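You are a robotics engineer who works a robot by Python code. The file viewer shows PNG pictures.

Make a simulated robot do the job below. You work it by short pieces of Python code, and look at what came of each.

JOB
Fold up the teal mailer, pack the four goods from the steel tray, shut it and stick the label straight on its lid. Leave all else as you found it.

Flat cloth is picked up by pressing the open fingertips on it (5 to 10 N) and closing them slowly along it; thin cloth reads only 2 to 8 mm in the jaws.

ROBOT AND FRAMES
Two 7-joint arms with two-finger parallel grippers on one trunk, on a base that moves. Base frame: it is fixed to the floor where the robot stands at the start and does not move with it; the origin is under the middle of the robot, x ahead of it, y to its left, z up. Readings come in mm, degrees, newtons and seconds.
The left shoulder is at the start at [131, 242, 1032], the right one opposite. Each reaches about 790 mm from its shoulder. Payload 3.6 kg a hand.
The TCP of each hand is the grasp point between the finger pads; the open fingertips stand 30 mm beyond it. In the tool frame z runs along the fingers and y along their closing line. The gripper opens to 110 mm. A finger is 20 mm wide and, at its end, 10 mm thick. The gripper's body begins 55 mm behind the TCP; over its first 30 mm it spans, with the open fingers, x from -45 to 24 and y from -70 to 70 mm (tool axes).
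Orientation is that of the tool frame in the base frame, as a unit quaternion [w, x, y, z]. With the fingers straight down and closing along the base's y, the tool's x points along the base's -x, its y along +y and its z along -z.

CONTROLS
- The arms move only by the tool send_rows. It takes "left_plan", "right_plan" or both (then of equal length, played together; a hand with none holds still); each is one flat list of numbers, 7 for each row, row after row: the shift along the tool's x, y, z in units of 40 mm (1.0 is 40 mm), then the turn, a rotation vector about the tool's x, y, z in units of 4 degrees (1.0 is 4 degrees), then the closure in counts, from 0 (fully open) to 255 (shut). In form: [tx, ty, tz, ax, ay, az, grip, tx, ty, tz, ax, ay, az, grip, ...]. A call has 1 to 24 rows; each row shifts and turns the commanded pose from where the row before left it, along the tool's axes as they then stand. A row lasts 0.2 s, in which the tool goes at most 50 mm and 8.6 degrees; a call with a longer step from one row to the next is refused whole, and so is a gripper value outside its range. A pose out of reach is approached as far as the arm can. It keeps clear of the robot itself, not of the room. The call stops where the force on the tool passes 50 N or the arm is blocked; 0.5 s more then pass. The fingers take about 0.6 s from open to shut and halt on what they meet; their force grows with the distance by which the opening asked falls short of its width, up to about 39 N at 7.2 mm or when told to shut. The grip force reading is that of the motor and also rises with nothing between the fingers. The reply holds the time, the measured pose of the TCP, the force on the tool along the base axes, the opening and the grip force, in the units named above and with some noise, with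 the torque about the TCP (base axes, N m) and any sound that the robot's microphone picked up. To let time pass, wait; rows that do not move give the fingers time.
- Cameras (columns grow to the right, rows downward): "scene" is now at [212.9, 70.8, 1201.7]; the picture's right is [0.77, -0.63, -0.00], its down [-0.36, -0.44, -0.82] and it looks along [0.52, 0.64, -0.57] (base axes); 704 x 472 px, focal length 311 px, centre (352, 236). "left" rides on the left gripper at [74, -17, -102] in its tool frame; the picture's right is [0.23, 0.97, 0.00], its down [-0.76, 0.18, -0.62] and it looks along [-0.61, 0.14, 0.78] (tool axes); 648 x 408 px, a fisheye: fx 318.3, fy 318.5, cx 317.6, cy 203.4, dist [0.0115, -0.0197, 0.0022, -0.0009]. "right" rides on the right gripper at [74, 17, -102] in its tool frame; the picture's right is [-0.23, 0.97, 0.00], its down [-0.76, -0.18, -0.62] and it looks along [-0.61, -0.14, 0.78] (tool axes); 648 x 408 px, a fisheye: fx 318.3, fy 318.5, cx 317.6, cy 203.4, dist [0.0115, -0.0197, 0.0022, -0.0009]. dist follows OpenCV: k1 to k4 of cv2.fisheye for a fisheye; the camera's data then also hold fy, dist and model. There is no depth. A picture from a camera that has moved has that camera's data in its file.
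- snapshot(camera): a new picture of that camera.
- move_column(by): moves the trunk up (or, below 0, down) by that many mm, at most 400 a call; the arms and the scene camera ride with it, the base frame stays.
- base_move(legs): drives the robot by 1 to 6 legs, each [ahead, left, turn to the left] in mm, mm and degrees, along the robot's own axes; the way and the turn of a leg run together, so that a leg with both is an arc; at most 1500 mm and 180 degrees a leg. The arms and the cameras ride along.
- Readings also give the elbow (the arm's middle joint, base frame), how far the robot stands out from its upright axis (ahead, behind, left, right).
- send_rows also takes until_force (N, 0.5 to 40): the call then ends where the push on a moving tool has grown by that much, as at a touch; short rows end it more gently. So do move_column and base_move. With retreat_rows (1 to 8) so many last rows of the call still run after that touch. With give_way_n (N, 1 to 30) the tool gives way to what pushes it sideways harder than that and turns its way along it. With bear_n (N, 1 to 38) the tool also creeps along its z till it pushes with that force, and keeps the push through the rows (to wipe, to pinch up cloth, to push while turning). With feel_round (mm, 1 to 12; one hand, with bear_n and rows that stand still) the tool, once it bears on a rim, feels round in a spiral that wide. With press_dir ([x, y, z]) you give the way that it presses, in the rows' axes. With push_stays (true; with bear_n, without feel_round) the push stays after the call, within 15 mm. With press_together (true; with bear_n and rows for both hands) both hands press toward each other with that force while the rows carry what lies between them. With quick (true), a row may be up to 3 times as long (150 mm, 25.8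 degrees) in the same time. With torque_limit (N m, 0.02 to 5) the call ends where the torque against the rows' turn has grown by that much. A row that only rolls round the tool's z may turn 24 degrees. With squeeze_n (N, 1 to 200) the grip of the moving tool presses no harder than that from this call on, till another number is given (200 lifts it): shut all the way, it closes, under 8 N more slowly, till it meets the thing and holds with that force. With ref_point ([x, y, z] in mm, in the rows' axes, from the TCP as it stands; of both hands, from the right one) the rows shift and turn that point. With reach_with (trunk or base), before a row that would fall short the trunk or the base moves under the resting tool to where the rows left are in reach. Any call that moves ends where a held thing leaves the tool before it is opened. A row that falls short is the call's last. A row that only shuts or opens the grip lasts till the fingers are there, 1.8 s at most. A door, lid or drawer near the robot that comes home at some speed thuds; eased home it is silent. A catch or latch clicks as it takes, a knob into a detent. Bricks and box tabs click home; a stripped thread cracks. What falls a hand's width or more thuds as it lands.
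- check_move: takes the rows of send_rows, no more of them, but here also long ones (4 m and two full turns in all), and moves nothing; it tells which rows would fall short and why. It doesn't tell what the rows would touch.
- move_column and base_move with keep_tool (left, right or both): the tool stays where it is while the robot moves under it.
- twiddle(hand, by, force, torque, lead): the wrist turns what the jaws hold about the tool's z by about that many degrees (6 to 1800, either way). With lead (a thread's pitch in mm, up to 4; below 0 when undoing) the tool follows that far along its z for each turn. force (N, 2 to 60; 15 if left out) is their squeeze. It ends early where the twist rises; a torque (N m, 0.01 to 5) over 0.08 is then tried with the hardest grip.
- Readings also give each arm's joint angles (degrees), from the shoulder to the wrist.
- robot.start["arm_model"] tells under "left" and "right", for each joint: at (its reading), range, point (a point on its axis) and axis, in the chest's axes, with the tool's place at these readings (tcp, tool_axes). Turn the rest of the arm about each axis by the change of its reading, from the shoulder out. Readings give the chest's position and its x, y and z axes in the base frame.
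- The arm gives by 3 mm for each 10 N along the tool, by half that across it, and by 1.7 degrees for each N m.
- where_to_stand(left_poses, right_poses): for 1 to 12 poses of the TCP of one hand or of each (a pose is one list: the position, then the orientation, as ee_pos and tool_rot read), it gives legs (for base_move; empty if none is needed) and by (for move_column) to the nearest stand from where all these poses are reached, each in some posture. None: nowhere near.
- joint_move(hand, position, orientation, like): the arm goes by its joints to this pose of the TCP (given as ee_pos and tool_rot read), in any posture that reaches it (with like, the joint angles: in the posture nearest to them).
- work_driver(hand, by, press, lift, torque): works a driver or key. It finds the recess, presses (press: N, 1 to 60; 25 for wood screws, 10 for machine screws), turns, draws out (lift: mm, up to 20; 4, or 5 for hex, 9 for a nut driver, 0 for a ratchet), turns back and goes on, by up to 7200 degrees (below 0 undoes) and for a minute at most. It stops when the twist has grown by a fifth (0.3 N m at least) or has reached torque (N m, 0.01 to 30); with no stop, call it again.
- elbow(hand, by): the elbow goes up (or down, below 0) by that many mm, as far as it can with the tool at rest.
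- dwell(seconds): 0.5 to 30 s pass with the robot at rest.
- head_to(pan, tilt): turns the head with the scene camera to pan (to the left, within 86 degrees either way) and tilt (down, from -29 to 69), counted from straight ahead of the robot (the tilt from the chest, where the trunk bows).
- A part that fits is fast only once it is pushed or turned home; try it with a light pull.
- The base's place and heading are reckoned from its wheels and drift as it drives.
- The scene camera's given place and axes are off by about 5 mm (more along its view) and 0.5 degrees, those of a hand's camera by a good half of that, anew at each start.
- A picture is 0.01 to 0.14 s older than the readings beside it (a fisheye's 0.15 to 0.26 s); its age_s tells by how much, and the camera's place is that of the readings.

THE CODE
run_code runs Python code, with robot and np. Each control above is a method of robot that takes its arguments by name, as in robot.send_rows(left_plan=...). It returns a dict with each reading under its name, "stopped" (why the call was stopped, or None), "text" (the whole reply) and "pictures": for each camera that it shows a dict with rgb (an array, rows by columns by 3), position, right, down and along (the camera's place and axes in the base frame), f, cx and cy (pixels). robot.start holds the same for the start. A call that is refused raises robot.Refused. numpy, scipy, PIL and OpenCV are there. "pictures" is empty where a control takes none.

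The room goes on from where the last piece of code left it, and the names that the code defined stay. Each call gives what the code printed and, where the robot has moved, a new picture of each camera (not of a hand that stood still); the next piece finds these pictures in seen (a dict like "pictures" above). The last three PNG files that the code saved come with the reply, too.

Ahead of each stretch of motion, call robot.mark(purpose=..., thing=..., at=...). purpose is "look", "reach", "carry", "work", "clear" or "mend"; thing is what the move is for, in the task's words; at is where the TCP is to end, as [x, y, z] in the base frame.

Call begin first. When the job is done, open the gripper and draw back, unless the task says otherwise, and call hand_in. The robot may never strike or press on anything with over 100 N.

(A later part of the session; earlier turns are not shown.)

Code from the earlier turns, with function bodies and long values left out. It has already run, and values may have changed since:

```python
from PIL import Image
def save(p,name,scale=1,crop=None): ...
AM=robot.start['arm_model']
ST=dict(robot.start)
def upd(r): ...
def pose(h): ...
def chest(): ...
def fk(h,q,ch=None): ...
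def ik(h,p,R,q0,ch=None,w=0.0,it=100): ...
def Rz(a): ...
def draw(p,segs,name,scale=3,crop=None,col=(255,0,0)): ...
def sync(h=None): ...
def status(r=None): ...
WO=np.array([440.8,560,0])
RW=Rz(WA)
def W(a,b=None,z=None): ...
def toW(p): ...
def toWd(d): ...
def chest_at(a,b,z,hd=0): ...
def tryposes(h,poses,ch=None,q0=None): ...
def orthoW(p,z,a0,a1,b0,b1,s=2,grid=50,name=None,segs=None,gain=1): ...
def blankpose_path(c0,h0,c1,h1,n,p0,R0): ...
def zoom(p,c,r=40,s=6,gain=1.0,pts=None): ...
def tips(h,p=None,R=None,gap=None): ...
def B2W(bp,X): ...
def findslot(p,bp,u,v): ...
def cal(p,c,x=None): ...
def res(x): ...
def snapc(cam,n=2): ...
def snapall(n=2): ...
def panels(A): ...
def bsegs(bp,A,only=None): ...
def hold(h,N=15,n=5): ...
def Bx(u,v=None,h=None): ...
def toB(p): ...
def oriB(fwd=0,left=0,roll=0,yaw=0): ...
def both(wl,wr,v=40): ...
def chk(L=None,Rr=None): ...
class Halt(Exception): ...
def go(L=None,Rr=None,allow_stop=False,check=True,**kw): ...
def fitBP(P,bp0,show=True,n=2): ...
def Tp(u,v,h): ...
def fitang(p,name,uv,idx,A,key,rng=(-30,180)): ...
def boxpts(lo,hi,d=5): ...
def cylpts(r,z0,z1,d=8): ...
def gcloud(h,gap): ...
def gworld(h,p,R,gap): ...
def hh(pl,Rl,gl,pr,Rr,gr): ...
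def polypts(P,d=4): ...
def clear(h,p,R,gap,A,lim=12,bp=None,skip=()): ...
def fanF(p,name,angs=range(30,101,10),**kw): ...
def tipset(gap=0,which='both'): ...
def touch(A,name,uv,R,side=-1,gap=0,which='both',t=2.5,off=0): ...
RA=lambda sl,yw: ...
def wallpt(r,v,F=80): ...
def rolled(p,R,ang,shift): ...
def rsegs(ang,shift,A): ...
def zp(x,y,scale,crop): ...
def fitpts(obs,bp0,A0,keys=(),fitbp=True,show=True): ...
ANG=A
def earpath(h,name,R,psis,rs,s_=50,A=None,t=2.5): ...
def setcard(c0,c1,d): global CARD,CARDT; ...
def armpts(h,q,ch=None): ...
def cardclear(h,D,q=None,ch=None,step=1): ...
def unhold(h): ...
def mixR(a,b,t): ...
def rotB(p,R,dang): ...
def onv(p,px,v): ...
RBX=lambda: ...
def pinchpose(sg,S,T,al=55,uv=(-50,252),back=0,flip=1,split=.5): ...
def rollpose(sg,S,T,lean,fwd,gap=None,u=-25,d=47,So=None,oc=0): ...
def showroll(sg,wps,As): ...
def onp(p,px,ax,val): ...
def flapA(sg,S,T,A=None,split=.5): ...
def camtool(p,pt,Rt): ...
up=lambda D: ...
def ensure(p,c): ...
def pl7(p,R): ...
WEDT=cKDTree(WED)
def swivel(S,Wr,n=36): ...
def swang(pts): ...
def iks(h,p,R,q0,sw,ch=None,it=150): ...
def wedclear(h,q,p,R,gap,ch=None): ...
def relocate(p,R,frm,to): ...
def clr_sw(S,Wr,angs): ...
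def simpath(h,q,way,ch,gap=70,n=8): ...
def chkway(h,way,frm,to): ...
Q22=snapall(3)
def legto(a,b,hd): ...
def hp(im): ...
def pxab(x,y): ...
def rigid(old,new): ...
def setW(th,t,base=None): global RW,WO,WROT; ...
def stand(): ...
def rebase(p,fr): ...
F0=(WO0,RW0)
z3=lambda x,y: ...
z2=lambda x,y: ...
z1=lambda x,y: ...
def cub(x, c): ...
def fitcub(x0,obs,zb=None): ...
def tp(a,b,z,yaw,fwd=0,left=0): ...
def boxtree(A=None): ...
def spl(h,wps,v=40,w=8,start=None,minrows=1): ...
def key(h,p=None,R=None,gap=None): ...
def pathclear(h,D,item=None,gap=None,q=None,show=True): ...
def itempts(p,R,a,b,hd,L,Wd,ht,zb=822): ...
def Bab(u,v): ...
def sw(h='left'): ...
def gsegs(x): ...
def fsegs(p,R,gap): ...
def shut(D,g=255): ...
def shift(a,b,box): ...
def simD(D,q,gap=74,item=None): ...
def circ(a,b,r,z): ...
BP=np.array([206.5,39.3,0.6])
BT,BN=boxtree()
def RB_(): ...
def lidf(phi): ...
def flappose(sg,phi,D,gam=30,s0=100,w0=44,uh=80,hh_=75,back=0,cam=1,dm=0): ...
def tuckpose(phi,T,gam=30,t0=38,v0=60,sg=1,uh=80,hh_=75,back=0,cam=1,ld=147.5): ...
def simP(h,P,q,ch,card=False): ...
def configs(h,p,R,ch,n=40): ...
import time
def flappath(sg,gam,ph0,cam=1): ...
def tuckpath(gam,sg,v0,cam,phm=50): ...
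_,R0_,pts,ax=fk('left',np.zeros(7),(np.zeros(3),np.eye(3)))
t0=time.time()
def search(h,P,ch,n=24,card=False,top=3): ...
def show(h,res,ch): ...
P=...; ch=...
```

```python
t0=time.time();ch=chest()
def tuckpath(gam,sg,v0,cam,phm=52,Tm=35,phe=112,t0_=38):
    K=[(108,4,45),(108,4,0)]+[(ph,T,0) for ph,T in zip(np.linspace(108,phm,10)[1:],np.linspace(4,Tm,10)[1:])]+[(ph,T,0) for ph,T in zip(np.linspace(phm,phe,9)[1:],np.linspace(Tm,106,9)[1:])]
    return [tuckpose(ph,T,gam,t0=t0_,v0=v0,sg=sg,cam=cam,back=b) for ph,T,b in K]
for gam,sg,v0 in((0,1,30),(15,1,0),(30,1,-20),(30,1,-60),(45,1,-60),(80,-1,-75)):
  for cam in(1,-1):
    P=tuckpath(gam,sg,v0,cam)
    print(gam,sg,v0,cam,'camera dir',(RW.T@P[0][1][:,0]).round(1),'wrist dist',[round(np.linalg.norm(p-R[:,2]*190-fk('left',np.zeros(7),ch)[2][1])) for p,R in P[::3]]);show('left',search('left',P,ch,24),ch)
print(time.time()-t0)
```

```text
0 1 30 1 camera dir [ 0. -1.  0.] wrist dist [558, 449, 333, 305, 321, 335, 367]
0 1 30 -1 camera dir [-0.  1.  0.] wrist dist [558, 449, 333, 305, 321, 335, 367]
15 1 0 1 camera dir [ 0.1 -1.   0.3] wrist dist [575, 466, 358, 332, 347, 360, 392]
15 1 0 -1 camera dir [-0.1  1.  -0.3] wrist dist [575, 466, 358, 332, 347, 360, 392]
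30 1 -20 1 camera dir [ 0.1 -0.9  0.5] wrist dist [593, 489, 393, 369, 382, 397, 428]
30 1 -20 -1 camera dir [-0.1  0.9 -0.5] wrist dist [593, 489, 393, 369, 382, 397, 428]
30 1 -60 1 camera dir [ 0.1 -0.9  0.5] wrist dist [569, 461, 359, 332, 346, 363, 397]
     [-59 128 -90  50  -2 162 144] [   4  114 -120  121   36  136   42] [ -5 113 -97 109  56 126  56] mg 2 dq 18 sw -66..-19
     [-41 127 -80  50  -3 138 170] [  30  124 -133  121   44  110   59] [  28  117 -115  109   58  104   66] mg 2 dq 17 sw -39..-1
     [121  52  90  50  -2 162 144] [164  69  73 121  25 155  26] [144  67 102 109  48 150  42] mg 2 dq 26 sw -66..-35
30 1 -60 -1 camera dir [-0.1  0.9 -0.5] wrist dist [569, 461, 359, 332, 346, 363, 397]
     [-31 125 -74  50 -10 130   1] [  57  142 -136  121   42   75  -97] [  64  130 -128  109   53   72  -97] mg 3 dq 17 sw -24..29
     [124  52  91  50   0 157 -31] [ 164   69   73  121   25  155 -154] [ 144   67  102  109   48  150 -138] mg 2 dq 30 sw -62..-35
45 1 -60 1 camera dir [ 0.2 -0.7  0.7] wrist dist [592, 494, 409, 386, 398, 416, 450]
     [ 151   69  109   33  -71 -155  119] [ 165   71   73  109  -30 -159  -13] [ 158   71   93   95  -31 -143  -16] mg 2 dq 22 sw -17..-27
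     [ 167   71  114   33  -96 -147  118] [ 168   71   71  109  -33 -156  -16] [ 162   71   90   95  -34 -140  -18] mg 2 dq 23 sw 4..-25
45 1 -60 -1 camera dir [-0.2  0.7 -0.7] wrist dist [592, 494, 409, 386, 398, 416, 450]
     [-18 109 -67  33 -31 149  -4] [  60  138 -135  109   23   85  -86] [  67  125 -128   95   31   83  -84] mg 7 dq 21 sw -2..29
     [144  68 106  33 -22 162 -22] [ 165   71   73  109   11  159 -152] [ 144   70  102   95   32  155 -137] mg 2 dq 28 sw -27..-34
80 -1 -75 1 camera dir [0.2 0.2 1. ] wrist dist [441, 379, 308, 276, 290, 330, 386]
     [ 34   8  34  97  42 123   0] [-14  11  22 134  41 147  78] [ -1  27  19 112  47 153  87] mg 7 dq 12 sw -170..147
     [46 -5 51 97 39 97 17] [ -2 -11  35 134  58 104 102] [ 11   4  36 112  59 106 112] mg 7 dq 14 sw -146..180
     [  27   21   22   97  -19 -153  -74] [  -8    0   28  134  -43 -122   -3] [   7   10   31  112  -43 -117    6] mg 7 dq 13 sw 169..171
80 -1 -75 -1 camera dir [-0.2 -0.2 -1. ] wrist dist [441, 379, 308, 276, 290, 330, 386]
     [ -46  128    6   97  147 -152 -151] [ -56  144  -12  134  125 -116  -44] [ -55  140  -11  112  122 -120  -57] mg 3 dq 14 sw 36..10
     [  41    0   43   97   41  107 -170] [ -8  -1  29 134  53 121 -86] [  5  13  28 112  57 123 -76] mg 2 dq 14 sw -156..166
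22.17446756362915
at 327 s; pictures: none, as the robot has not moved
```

```python
print({k:v for k,v in ST.items() if 'stand' in k or 'trunk' in k})
t0=time.time()
def fpath2(sg,gam,ph0=110,D0=3,phm=74,pw=1.0,phe=45,s0=100,w0=44,back=30,cam=-1):
    t=np.linspace(0,1,13)
    return [flappose(sg,ph0,D0,gam,s0,w0,cam=cam,back=back,uh=81)]+[flappose(sg,ph,D,gam,s0,w0,cam=cam,uh=uh) for ph,D,uh in zip(np.r_[ph0+(phm-ph0)*t**pw,np.linspace(phm,phe,7)[1:]],np.r_[D0+(96-D0)*t,[96]*6],np.r_[np.linspace(81,79,13),[79]*6])]
seeds=[[73,38,-52,60,138,-110,-24],[60,35,-33,50,141,-114,-31],[90,25,-60,35,150,-130,-10],[100,35,-100,40,160,-95,-35]]
for a0 in(-262,-250):
 for cz in(1190,1215,1240):
  ch=chest_at(a0,40,cz)
  for gam in(35,45):
   for pw in(1.0,2.0):
    P=fpath2(1,gam,pw=pw);res=[]
    for s_ in seeds:
        q,e=ik('left',*P[0],s_,ch)
        if e<1:
            Q,em,mg,cl,dq=simP('left',P,q,ch)
            if em<3:res.append((mg,dq,Q))
    res.sort(key=lambda r:-r[0])
    print(a0,cz,gam,pw,[round(np.linalg.norm(p-R[:,2]*190-fk('left',np.zeros(7),ch)[2][1])) for p,R in P[::3]]);show('left',res[:1],ch)
print(time.time()-t0)
```

```text
{'trunk travel left (down, up)': [-355.0, 408.0], 'stands out': [417.0, 317.0, 623.0, 511.0]}
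-262 1190 35 1.0 [571, 490, 385, 307, 282, 274, 290]
     [  87   26  -60   48  151 -129   -8] [  73   30  -81  134   74 -142  148] [  64   28 -109  131   27 -148  163] mg 7 dq 17 sw 117..105
-262 1190 35 2.0 [571, 515, 430, 345, 290, 274, 290]
     [  84   24  -52   48  148 -134   -4] [  74   30  -82  134   74 -141  148] [  65   28 -109  131   28 -148  164] mg 7 dq 19 sw 125..104
-262 1190 45 1.0 [565, 478, 364, 283, 270, 281, 313]
     [  78   28  -46   52  148 -127   -9] [  42   22  -61  136   35 -137  114] [  43   30  -93  125  -14 -124  135] mg 5 dq 17 sw 128..124
-262 1190 45 2.0 [565, 500, 405, 315, 275, 281, 313]
     [  82   30  -55   52  152 -121  -13] [  63   29  -80  136   55 -144  142] [  59   28 -109  125   10 -145  159] mg 7 dq 17 sw 120..108
-262 1215 35 1.0 [579, 498, 393, 317, 295, 291, 311]
     [  85   24  -60   43  148 -127  -14] [  64   30  -78  132   63 -136  139] [  57   29 -105  126   14 -136  153] mg 10 dq 18 sw 117..109
-262 1215 35 2.0 [579, 523, 438, 353, 302, 291, 311]
     [  82   22  -51   43  144 -132  -10] [  64   30  -77  132   63 -136  138] [  57   29 -105  126   13 -136  153] mg 10 dq 16 sw 126..109
-262 1215 45 1.0 [574, 487, 374, 296, 285, 300, 335]
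     [  76   26  -45   47  145 -127  -14] [  34   21  -58  132   24 -126  105] [  33   30  -85  119  -26 -111  129] mg 8 dq 18 sw 129..132
-262 1215 45 2.0 [574, 510, 414, 326, 289, 300, 335]
     [  76   26  -45   47  145 -127  -14] [  45   26  -68  132   34 -132  120] [  43   30  -96  119  -13 -123  141] mg 10 dq 15 sw 129..121
-262 1240 35 1.0 [588, 507, 403, 328, 308, 308, 332]
     [  82   21  -60   37  145 -125  -20] [  56   30  -75  128   53 -130  130] [  49   30 -101  121    3 -126  146] mg 14 dq 20 sw 117..113
-262 1240 35 2.0 [588, 532, 446, 363, 315, 308, 332]
     [  82   21  -60   37  145 -125  -19] [  66   31  -85  128   57 -128  138] [  56   28 -108  121   11 -132  155] mg 14 dq 16 sw 118..107
-262 1240 45 1.0 [583, 497, 385, 310, 301, 319, 358]
     [  75   23  -44   40  141 -126  -19] [  28   20  -55  129   14 -115   98] [  25   28  -78  114  -35 -100  125] mg 12 dq 21 sw 131..138
-262 1240 45 2.0 [583, 520, 424, 337, 304, 319, 358]
     [  75   23  -44   40  141 -126  -19] [  39   26  -66  129   24 -122  113] [  35   29  -90  114  -24 -112  136] mg 13 dq 15 sw 131..127
-250 1190 35 1.0 [559, 478, 373, 295, 272, 266, 283]
     [  82   27  -52   55  149 -132   -2] [  63   28  -73  137   76 -152  148] [  60   29 -107  132   23 -148  159] mg 5 dq 17 sw 124..110
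-250 1190 35 2.0 [559, 503, 418, 333, 280, 266, 283]
     [  86   29  -61   55  151 -126   -7] [  84   30  -92  137   78 -138  157] [  65   27 -111  132   33 -155  170] mg 2 dq 21 sw 115..105
-250 1190 45 1.0 [553, 466, 352, 272, 260, 273, 307]
     [  76   30  -45   58  148 -126   -7] [  41   22  -61  138   35 -140  116] [  43   30  -95  126  -13 -127  137] mg 3 dq 15 sw 127..125
-250 1190 45 2.0 [553, 489, 393, 304, 265, 273, 307]
     [  80   33  -54   58  151 -120  -12] [  61   28  -80  138   57 -149  145] [  58   27 -111  126   12 -150  163] mg 5 dq 17 sw 119..109
-250 1215 35 1.0 [568, 486, 381, 306, 284, 282, 304]
     [  83   27  -60   51  148 -125  -11] [  63   30  -78  134   65 -140  142] [  57   29 -107  127   16 -140  156] mg 9 dq 16 sw 116..110
-250 1215 35 2.0 [568, 511, 426, 341, 291, 282, 304]
     [  80   25  -51   51  145 -131   -7] [  63   30  -78  134   65 -140  142] [  57   29 -107  127   16 -140  156] mg 9 dq 16 sw 125..110
-250 1215 45 1.0 [562, 475, 362, 284, 276, 292, 330]
     [  74   28  -45   54  145 -125  -11] [  33   21  -58  134   23 -128  105] [  32   30  -86  121  -26 -113  129] mg 6 dq 17 sw 128..133
-250 1215 45 2.0 [562, 498, 402, 314, 279, 292, 330]
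     [  74   28  -45   54  145 -125  -11] [  44   26  -69  134   35 -134  122] [  43   30  -98  121  -13 -126  142] mg 8 dq 15 sw 128..122
-250 1240 35 1.0 [576, 495, 391, 317, 298, 300, 326]
     [  77   23  -50   45  141 -129  -12] [  43   26  -64  131   46 -134  121] [  41   31  -94  122   -6 -120  137] mg 12 dq 18 sw 126..123
-250 1240 35 2.0 [576, 520, 434, 351, 304, 300, 326]
     [  80   25  -60   45  145 -123  -16] [  65   31  -85  131   58 -131  141] [  55   28 -109  122   13 -136  157] mg 12 dq 17 sw 117..108
-250 1240 45 1.0 [572, 486, 373, 298, 292, 312, 352]
     [  72   26  -44   48  142 -124  -16] [  26   20  -55  131   13 -117   98] [  23   29  -79  115  -36 -101  125] mg 9 dq 18 sw 129..140
-250 1240 45 2.0 [572, 508, 412, 325, 295, 312, 352]
     [  72   26  -44   48  142 -124  -16] [  37   26  -66  131   24 -124  113] [  34   30  -91  115  -24 -115  136] mg 11 dq 14 sw 129..128
9.197635650634766
at 327 s; pictures: none, as the robot has not moved
```

```python
t0=time.time()
mir=lambda q:np.array(q)*[1,1,1,1,1,1,1]
for b0,hd in((40,0),(90,0),(130,0),(90,-6)):
  ch=chest_at(-256,b0,1232,hd)
  for gam in(35,42):
    print('b0',b0,hd,'gam',gam)
    for h,sg in(('left',1),('right',-1)):
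        P=fpath2(sg,gam,pw=1.6);res=[]
        for s_ in seeds+[[100,30,-110,40,165,-85,-50]]:
            q,e=ik(h,*P[0],s_,ch)
            if e<1:
                Q,em,mg,cl,dq=simP(h,P,q,ch,h=='right')
                if em<3:res.append((min(mg*3,cl),mg,cl,dq,Q))
        res.sort(key=lambda r:-r[0])
        for _,mg,cl,dq,Q in res[:2 if sg<0 else 1]: print('   ',h,Q[0].round().astype(int),Q[-1].round().astype(int),'mg %.0f cl %.0f dq %.0f sw %.0f..%.0f'%(mg,cl,dq,swang(fk(h,Q[0],ch)[2]),swang(fk(h,Q[-1],ch)[2])))
print(time.time()-t0)
```

```text
b0 40 0 gam 35
    left [  82   24  -60   43  146 -125  -16] [  56   29 -108  123   13 -135  156] mg 12 cl 999 dq 16 sw 117..108
    right [  83   22  -60   39  147 -126  -18] [  55   30 -107  124    9 -131  152] mg 12 cl 42 dq 16 sw -117..-108
    right [  83   22  -60   39  146 -127  -18] [  55   30 -106  124    9 -130  152] mg 12 cl 41 dq 16 sw -118..-108
b0 40 0 gam 42
    left [  75   24  -46   46  142 -127  -15] [  39   30  -93  119  -16 -118  137] mg 11 cl 999 dq 14 sw 129..124
    right [  80   25  -57   41  148 -123  -21] [  47   30 -101  119   -8 -124  145] mg 11 cl 25 dq 16 sw -119..-115
    right [  80   25  -57   41  148 -123  -20] [  46   30 -101  119   -8 -124  145] mg 11 cl 25 dq 16 sw -120..-116
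b0 90 0 gam 35
    left [  79   18  -51   45  138 -126  -10] [  55   19 -106  117   18 -140  157] mg 15 cl 999 dq 15 sw 127..113
    right [  84   24  -60   33  150 -132  -21] [  48   42  -99  128   -5 -116  141] mg 7 cl 52 dq 16 sw -117..-108
    right [  84   24  -59   33  149 -133  -21] [  47   42  -98  128   -6 -116  140] mg 7 cl 52 dq 16 sw -118..-109
b0 90 0 gam 42
    left [  75   21  -47   49  138 -121  -13] [  45   20 -100  113   -4 -130  145] mg 16 cl 999 dq 15 sw 129..122
    right [  79   25  -46   34  146 -135  -19] [  28   40  -80  123  -29 -100  128] mg 8 cl 29 dq 17 sw -129..-125
    right [  81   26  -56   34  151 -130  -23] [  38   41  -92  123  -21 -110  137] mg 8 cl 34 dq 17 sw -119..-116
b0 130 0 gam 35
    left [  79   14  -52   44  135 -122  -10] [  58   11 -108  111   28 -147  165] mg 7 cl 999 dq 15 sw 127..111
    right [  87   23  -60   22  151 -138  -26] [  40   50  -90  130  -14 -104  135] mg 5 cl 62 dq 18 sw -117..-106
    right [  87   23  -59   22  150 -139  -25] [  39   50  -89  130  -15 -103  134] mg 5 cl 61 dq 18 sw -118..-107
b0 130 0 gam 42
    left [  75   17  -48   49  135 -117  -12] [  49   12 -103  107    5 -136  151] mg 21 cl 999 dq 15 sw 130..121
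    right [  85   25  -57   21  154 -137  -28] [  31   48  -83  125  -28 -100  134] mg 5 cl 45 dq 19 sw -119..-112
    right [  85   25  -56   21  154 -138  -28] [ 30  48 -82 125 -28 -99 133] mg 5 cl 45 dq 19 sw -120..-113
b0 90 -6 gam 35
    left [  74   30  -49   59  140 -123   -5] [  52   24 -104  121   22 -148  163] mg 9 cl 999 dq 16 sw 124..114
b0 90 -6 gam 42
    left [  69   32  -45   61  140 -119   -9] [  43   25  -98  116   -2 -136  149] mg 11 cl 999 dq 15 sw 127..124
18.554880619049072
at 327 s; pictures: none, as the robot has not moved
```

```python
def legfrom(s,a,b,hd):
    th=hd-s[2];dl=Rz(s[2]).T@np.array([a-s[0],b-s[1],0]);t=np.radians(th)/2
    v=Rz(-th/2)@dl*(t/np.sin(t) if abs(t)>1e-6 else 1);return [float(v[0]),float(v[1]),float(th)]
def along(s0,leg,t):
    th=leg[2]*t;tt=np.radians(th)/2
    v=Rz(th/2)@np.array([leg[0]*t,leg[1]*t,0])*(np.sin(tt)/tt if abs(tt)>1e-6 else 1)
    w=np.array([s0[0],s0[1],0])+Rz(s0[2])@v;return (w[0],w[1],s0[2]+th)
def drivecheck(stands,n=5):
    s0=stand();L=[];s=s0;PL=pose('left');PR=pose('right')
    for t_ in stands:
        leg=legfrom(s,*t_);L.append(leg)
        for t in np.linspace(0,1,n+1)[1:]:
            x=along(s,leg,t);o='%s'%np.round(x).astype(int)
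            for h,P in(('left',PL),('right',PR)):
                p,R=relocate(*P,s0,x);G=gworld(h,p,R,40)
                o+=' | %s %s box %.0f card %.0f'%(h,toW(p).round().astype(int),min(BT.query(v)[0].min() for v in G.values()),min(WEDT.query((v-WO)@RW)[0].min() for v in G.values()))
            print(o)
        s=t_
    return L
print(stand())
LEGS=drivecheck([(-305,-130,-20),(-260,62,0)]);print(LEGS)
```

```text
(np.float64(-263.8428211921433), np.float64(-359.5793019488153), np.float64(-41.73617195840094))
[-265 -313  -37] | left [ 127   84 1026] box 96 card 370 | right [ -69 -699  988] box 591 card 149
[-270 -266  -33] | left [  91  159 1026] box 98 card 449 | right [ -45 -637  988] box 529 card 130
[-278 -220  -29] | left [  50  231 1026] box 135 card 527 | right [ -26 -572  988] box 467 card 114
[-290 -174  -24] | left [   3  300 1026] box 200 card 602 | right [ -11 -507  988] box 408 card 103
[-305 -130  -20] | left [ -49  366 1026] box 272 card 674 | right [  -2 -440  988] box 352 card 96
[-291  -93  -16] | left [ -70  419 1026] box 321 card 729 | right [  33 -381  988] box 291 card 67
[-279  -55  -12] | left [ -95  471 1026] box 372 card 782 | right [  64 -320  988] box 225 card 45
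[-270  -17   -8] | left [-123  521 1026] box 426 card 836 | right [  91 -257  988] box 160 card 38
[-264   23   -4] | left [-154  569 1026] box 481 card 888 | right [ 113 -192  988] box 100 card 93
[-260   62    0] | left [-189  615 1026] box 536 card 939 | right [ 131 -126  988] box 60 card 154
[[-154.0380492773976, 177.0028651671099, 21.736171958400938], [11.031821614079757, 197.9004595107569, 20.0]]
at 327 s; pictures: none, as the robot has not moved
```

```python
LEGS=drivecheck([(-325,-100,-20),(-260,62,0)]);print(LEGS)
S3=(-260,62,0);ch=chest_at(-260,62,1240);s0=stand();GAM=38
def jline(h,qa,qb,ch,n=10,gap=40):
    for t in np.linspace(0,1,n+1):
        q=np.array(qa)+(np.array(qb)-np.array(qa))*t;p,R,pts,_=fk(h,q,ch);G=gworld(h,p,R,gap)
        print('   ',toW(p).round().astype(int),'elbow',toW(pts[3]).round().astype(int),'box %.0f'%min(BT.query(v)[0].min() for v in G.values()),'card',wedclear(h,q,p,R,gap,ch)[:2],'low %.0f'%min(v[:,2].min() for v in G.values()))
QT={}
for h,sg in(('left',1),('right',-1)):
    p,R=flappose(sg,100,20,GAM,100,44,cam=-1,back=85,uh=81)
    q0,e=ik(h,*fpath2(sg,GAM)[0],[82,24,-58,40,146,-127,-18],ch);q,e=ik(h,p,R,q0,ch);QT[h]=q
    print(h,toW(p).round(),q0.round(),q.round(),e);jline(h,ST[h+'_joint angles'],q,ch)
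```

```text
[-268 -306  -37] | left [ 124   90 1026] box 96 card 377 | right [ -72 -693  988] box 587 card 152
[-276 -253  -33] | left [  85  172 1026] box 100 card 463 | right [ -51 -624  988] box 520 card 135
[-289 -201  -29] | left [  39  250 1026] box 151 card 548 | right [ -36 -553  988] box 455 card 123
[-305 -150  -24] | left [ -12  325 1026] box 224 card 628 | right [ -26 -482  988] box 394 card 116
[-325 -100  -20] | left [ -69  396 1026] box 306 card 707 | right [ -22 -410  988] box 337 card 113
[-308  -70  -16] | left [ -87  443 1026] box 348 card 756 | right [  16 -358  988] box 274 card 82
[-292  -38  -12] | left [-108  488 1026] box 393 card 802 | right [  51 -303  988] box 212 card 61
[-279   -5   -8] | left [-132  532 1026] box 440 card 849 | right [  82 -246  988] box 152 card 52
[-268   28   -4] | left [-159  575 1026] box 488 card 894 | right [ 108 -187  988] box 96 card 99
[-260   62    0] | left [-189  615 1026] box 536 card 939 | right [ 131 -126  988] box 60 card 154
[[-186.79302992398425, 192.5854004149189, 21.736171958400938], [36.06431748222758, 171.6963558464983, 20.0]]
left [ 280.  257. 1094.] [  80.   21.  -57.   41.  143. -122.  -18.] [  74.   45.  -55.   88.  129. -100.    3.] 0.0018421666385543013
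    [-186  616 1025] elbow [-352  499 1432] box 534 card (702, 939) low 994
    [-137  608 1000] elbow [-336  539 1396] box 496 card (702, 917) low 966
    [-83 593 980] elbow [-312  572 1357] box 455 card (702, 889) low 945
    [-27 571 967] elbow [-281  596 1318] box 410 card (702, 858) low 931
    [ 30 543 962] elbow [-243  611 1280] box 364 card (702, 824) low 925
    [ 86 508 966] elbow [-200  617 1246] box 319 card (702, 786) low 928
    [138 466 978] elbow [-154  612 1217] box 275 card (702, 744) low 940
    [186 419 997] elbow [-106  599 1194] box 211 card (702, 699) low 960
    [ 226  368 1024] elbow [ -59  576 1177] box 152 card (702, 649) low 988
    [ 258  314 1057] elbow [ -15  545 1168] box 93 card (668, 597) low 1021
    [ 280  257 1094] elbow [  25  506 1165] box 62 card (622, 544) low 1059
right [ 284. -177. 1094.] [  82.   21.  -57.   32.  146. -129.  -23.] [  74.   48.  -53.   84.  134. -104.   -3.] 0.010920809245773556
    [ 131 -126  985] elbow [ -87 -374 1021] box 58 card (166, 154) low 956
    [ 147 -129  971] elbow [ -71 -376 1032] box 43 card (155, 143) low 938
    [ 163 -134  962] elbow [ -57 -378 1044] box 38 card (140, 129) low 927
    [ 177 -140  958] elbow [ -43 -380 1057] box 40 card (124, 118) low 923
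    [ 192 -146  960] elbow [ -31 -382 1071] box 45 card (109, 111) low 925
    [ 206 -152  967] elbow [ -20 -384 1086] box 55 card (94, 100) low 934
    [ 221 -157  981] elbow [ -10 -387 1101] box 69 card (79, 90) low 949
    [ 236 -162 1000] elbow [  -2 -389 1117] box 58 card (70, 68) low 966
    [ 252 -166 1025] elbow [   5 -391 1134] box 52 card (70, 47) low 990
    [ 268 -171 1056] elbow [  11 -393 1151] box 49 card (80, 34) low 1020
    [ 284 -177 1094] elbow [  15 -395 1168] box 69 card (96, 46) low 1059
at 327 s; pictures: none, as the robot has not moved
```

```python
robot.mark(purpose='reach',thing="mailer's dust flaps",at=[float(a) for a in flappose(1,110,3,GAM,cam=-1)[0]])
r=upd(robot.base_move(legs=LEGS));sync();status(r);print(stand(),toW(chest()[0]),ST['stands out'])
Q36=snapall(3)
edge=[(W(0,212,820.5),W(0,-1000,820.5)),(W(590,212,820.5),W(590,-1000,820.5))]
draw(Q36['scene'],bsegs(BP,ANG,['base','F','B','L','T','DL','DR','PL','PR','SL','SR'])+edge,'r1.png',2.2)
```

```text
t=331.1 stopped: None | stops so far: 1
  left W [-211.   621.3 1025.4] F [ 0.8 -0.4 -0.4] gap 40.1 gf 0.0 err [0. 0. 0.] 0.0 q [ 43 147 -95 126 135 -39 -51]
  right W [ 131.8 -109.8  986.5] F [0.1 1.3 0.5] gap 35.9 gf 0.1 err [0. 0. 0.] 0.0 q [  29   42  -47  144   57 -125  105]
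(np.float64(-265.14401214928165), np.float64(64.38927813948898), np.float64(2.263828041599064)) [-228.9   65.1 1240.8] [418.0, 303.0, 624.0, 510.0]
at 331 s; pictures: scene, right, left, r1.png
```

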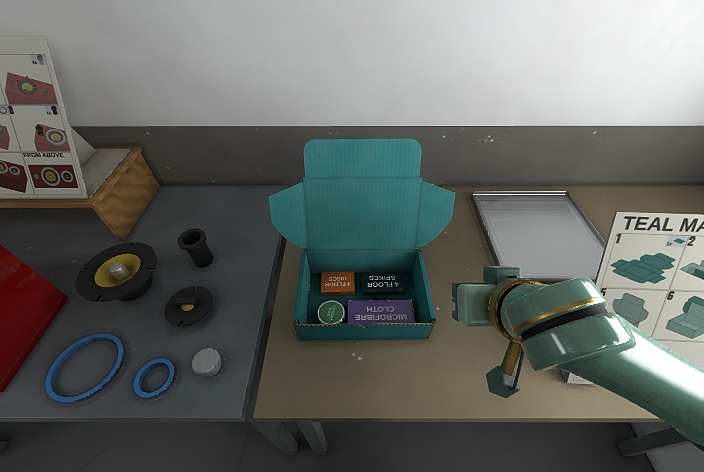

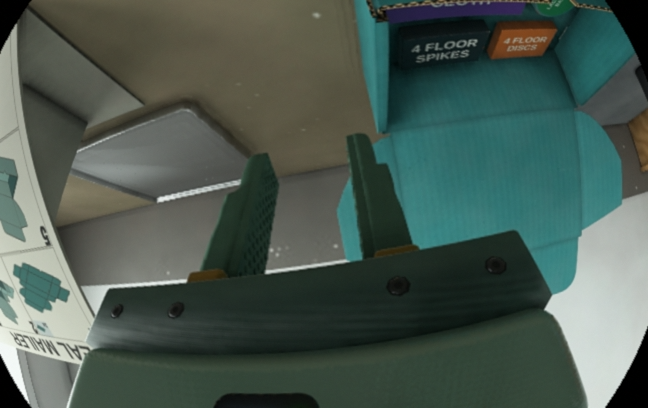

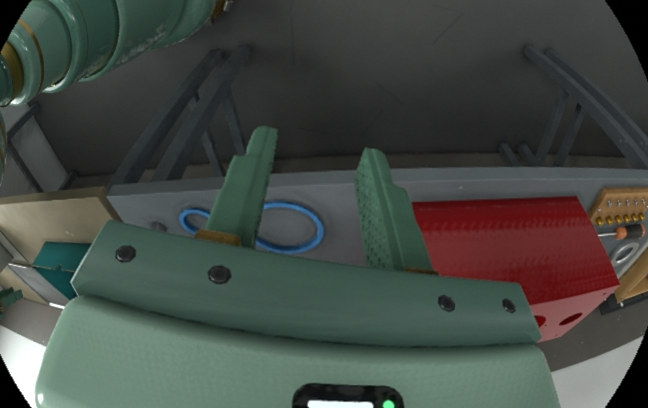

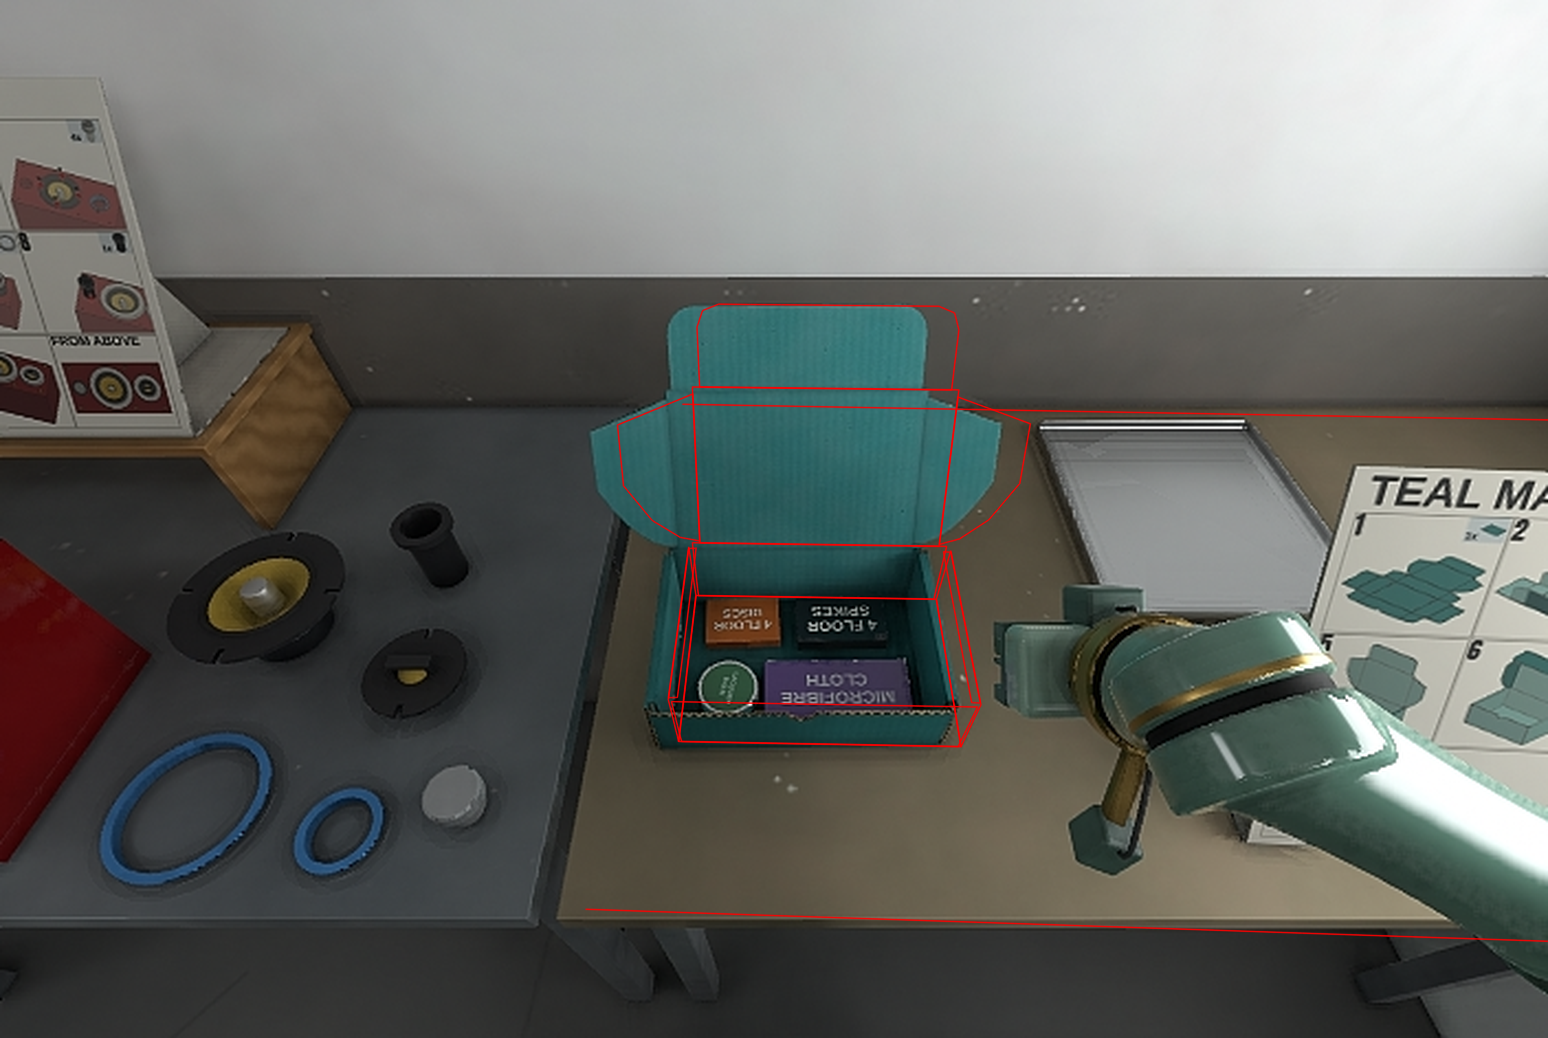

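```python
setW(0,(0,0),F0);print(stand())
ims=[np.dstack([hp(orthoW(p,820.5,-30,600,-300,230,s=1.5,grid=0))]*3) for p in [Q22['scene'],Q36['scene']]]
Image.fromarray(np.hstack(ims)).save('r2.png')
BP=np.array([208,34.5,0.2])
edge=[(W(0,212,820.5),W(0,-1000,820.5)),(W(590,212,820.5),W(590,-1000,820.5))]
draw(Q36['scene'],bsegs(BP,ANG,['base','F','B','L','T','DL','DR','PL','PR','SL','SR'])+edge,'r1.png',5,(250,125,480,360))
draw(Q36['right'],bsegs(BP,ANG,['base','F','B','L','T','DL','DR','PL','PR','SL','SR'])+edge,'r3.png',3.5,(300,0,648,310))
```

```text
(np.float64(-246.91633879500657), np.float64(59.18464020393741), np.float64(0.30000000000000027))
at 331 s; pictures: r2.png, r1.png, r3.png
```

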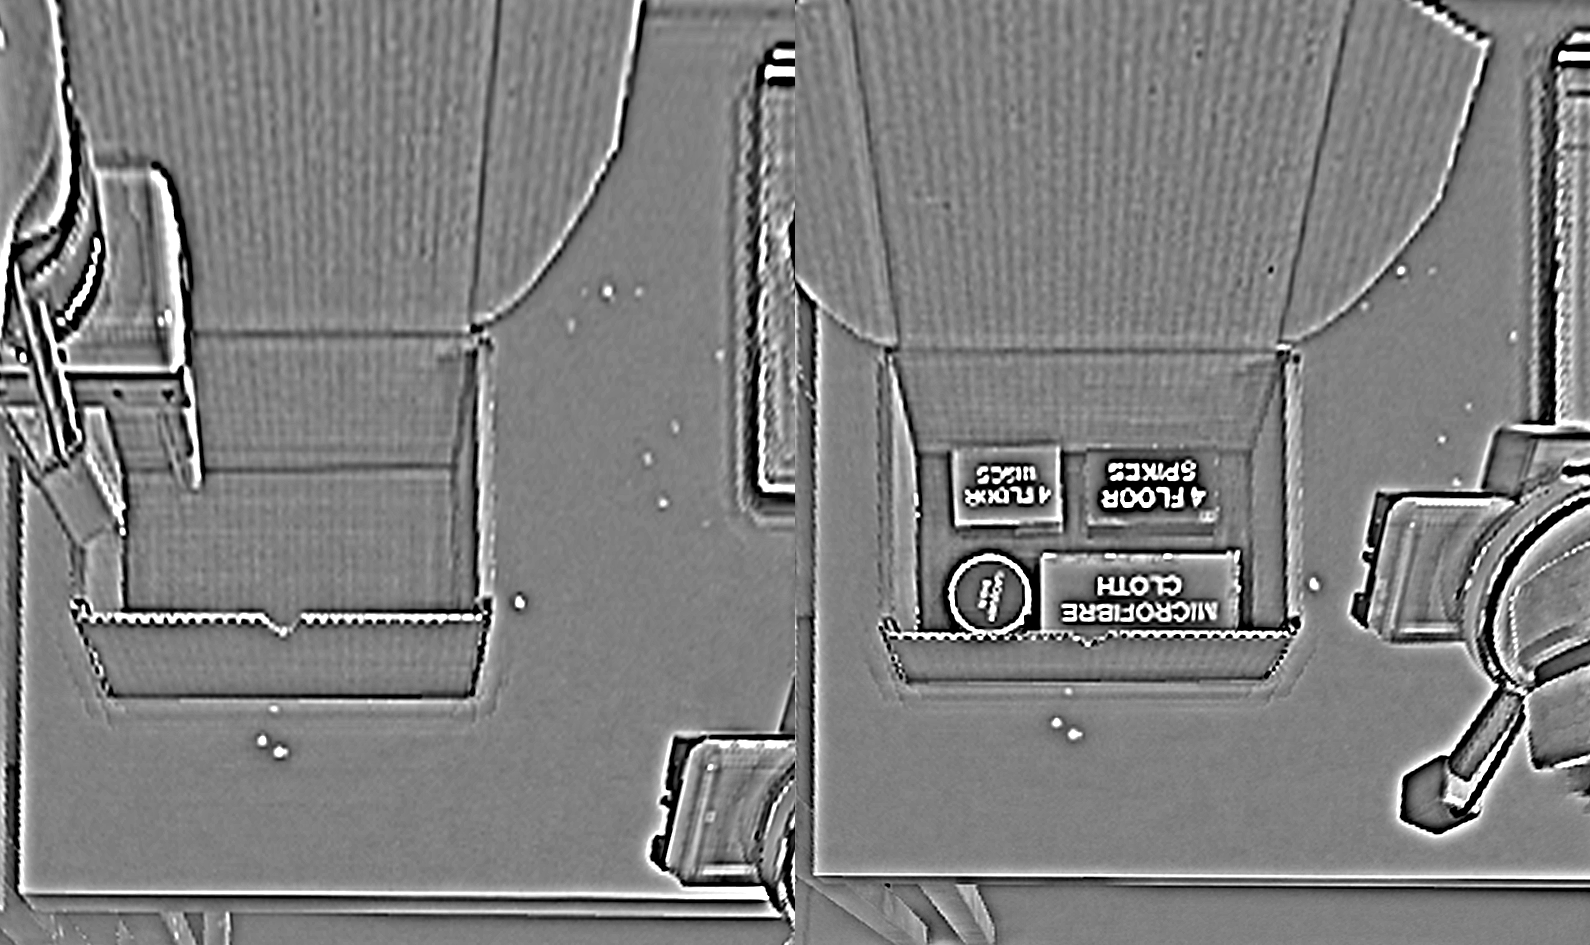

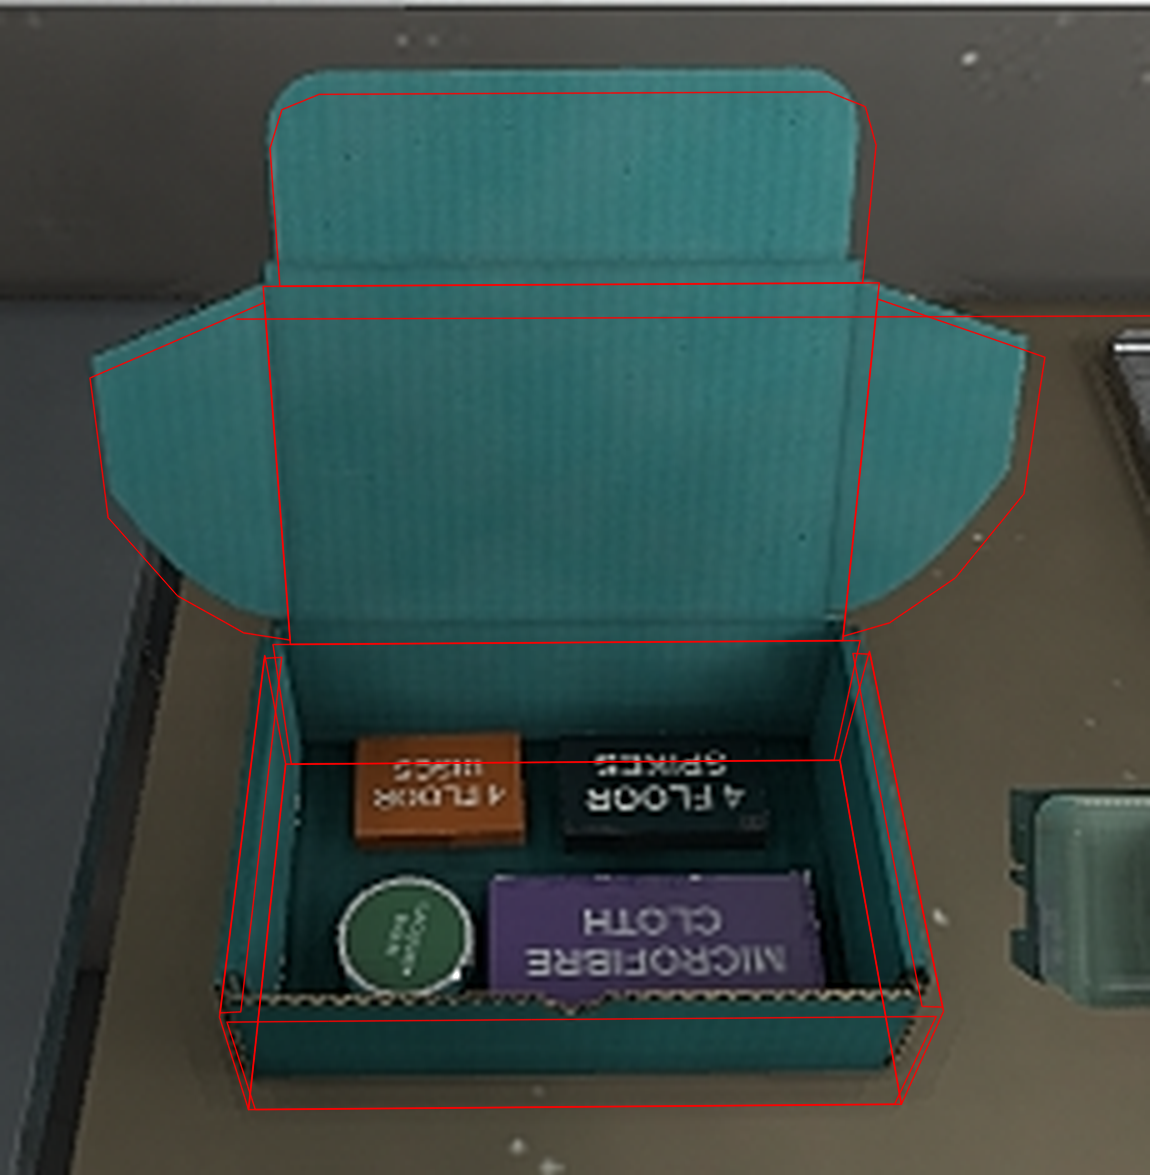

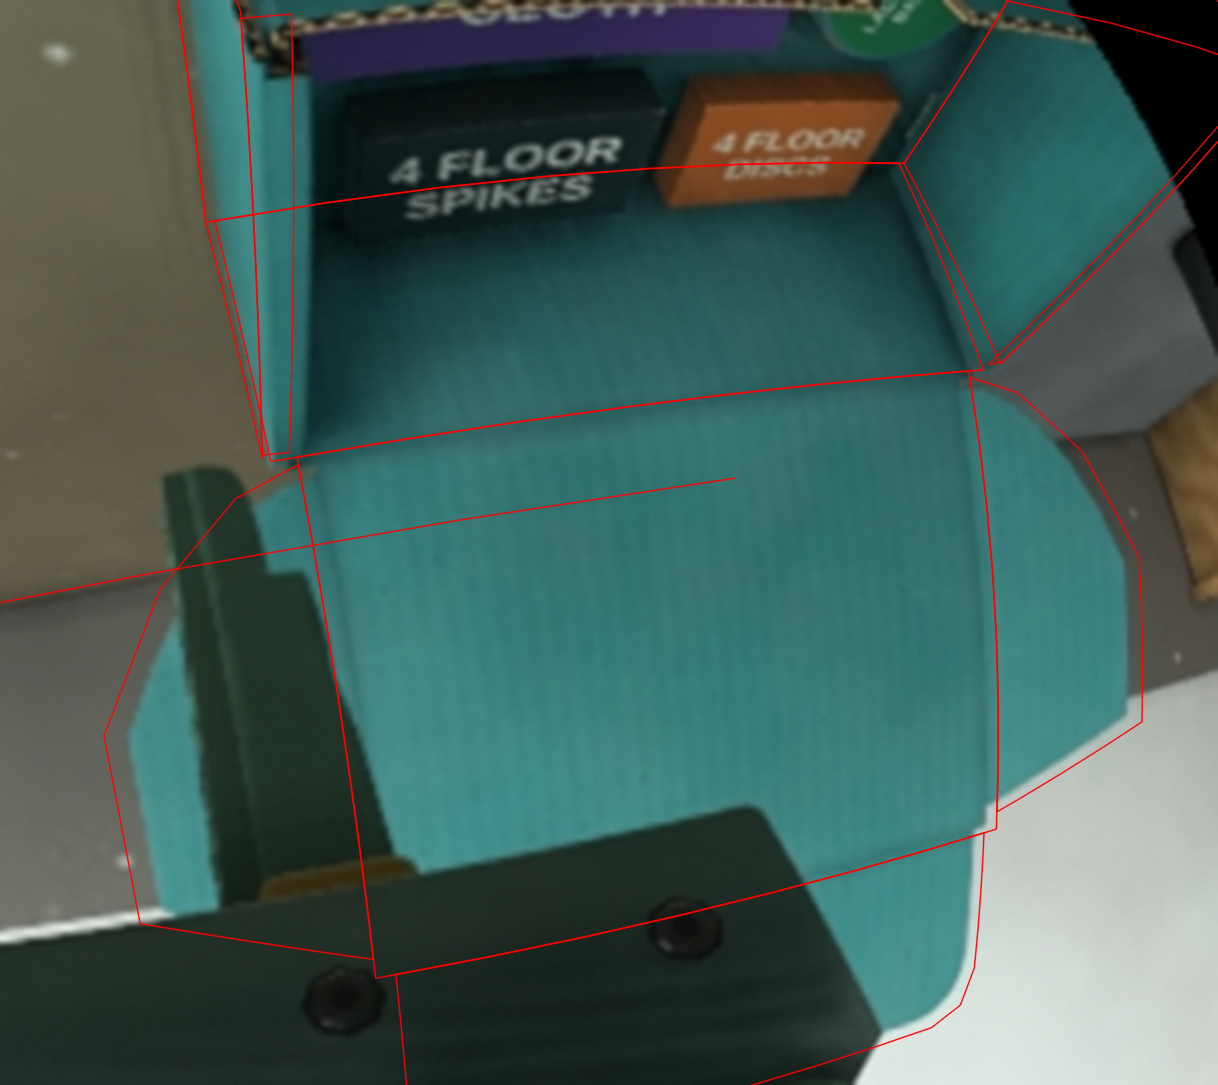

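```python
setW(0,(12.2,0.2),F0);F2=(WO.copy(),RW.copy());print(stand())
gm=lambda p,g=0.7:(255*(p['rgb']/255.)**g).astype(np.uint8)
save(gm(Q36['scene']),'r1.png',6,(255,130,470,350))
save(gm(Q36['right']),'r3.png',4,(310,0,648,310))
print(toW(Q36['scene']['position']),toW(Q36['right']['position']))
```

```text
(np.float64(-259.1163387950065), np.float64(58.98464020393738), np.float64(0.30000000000000027))
[-113.9   57.8 1387. ] [   9.5 -107.9 1016.3]
at 331 s; pictures: r1.png, r3.png
```

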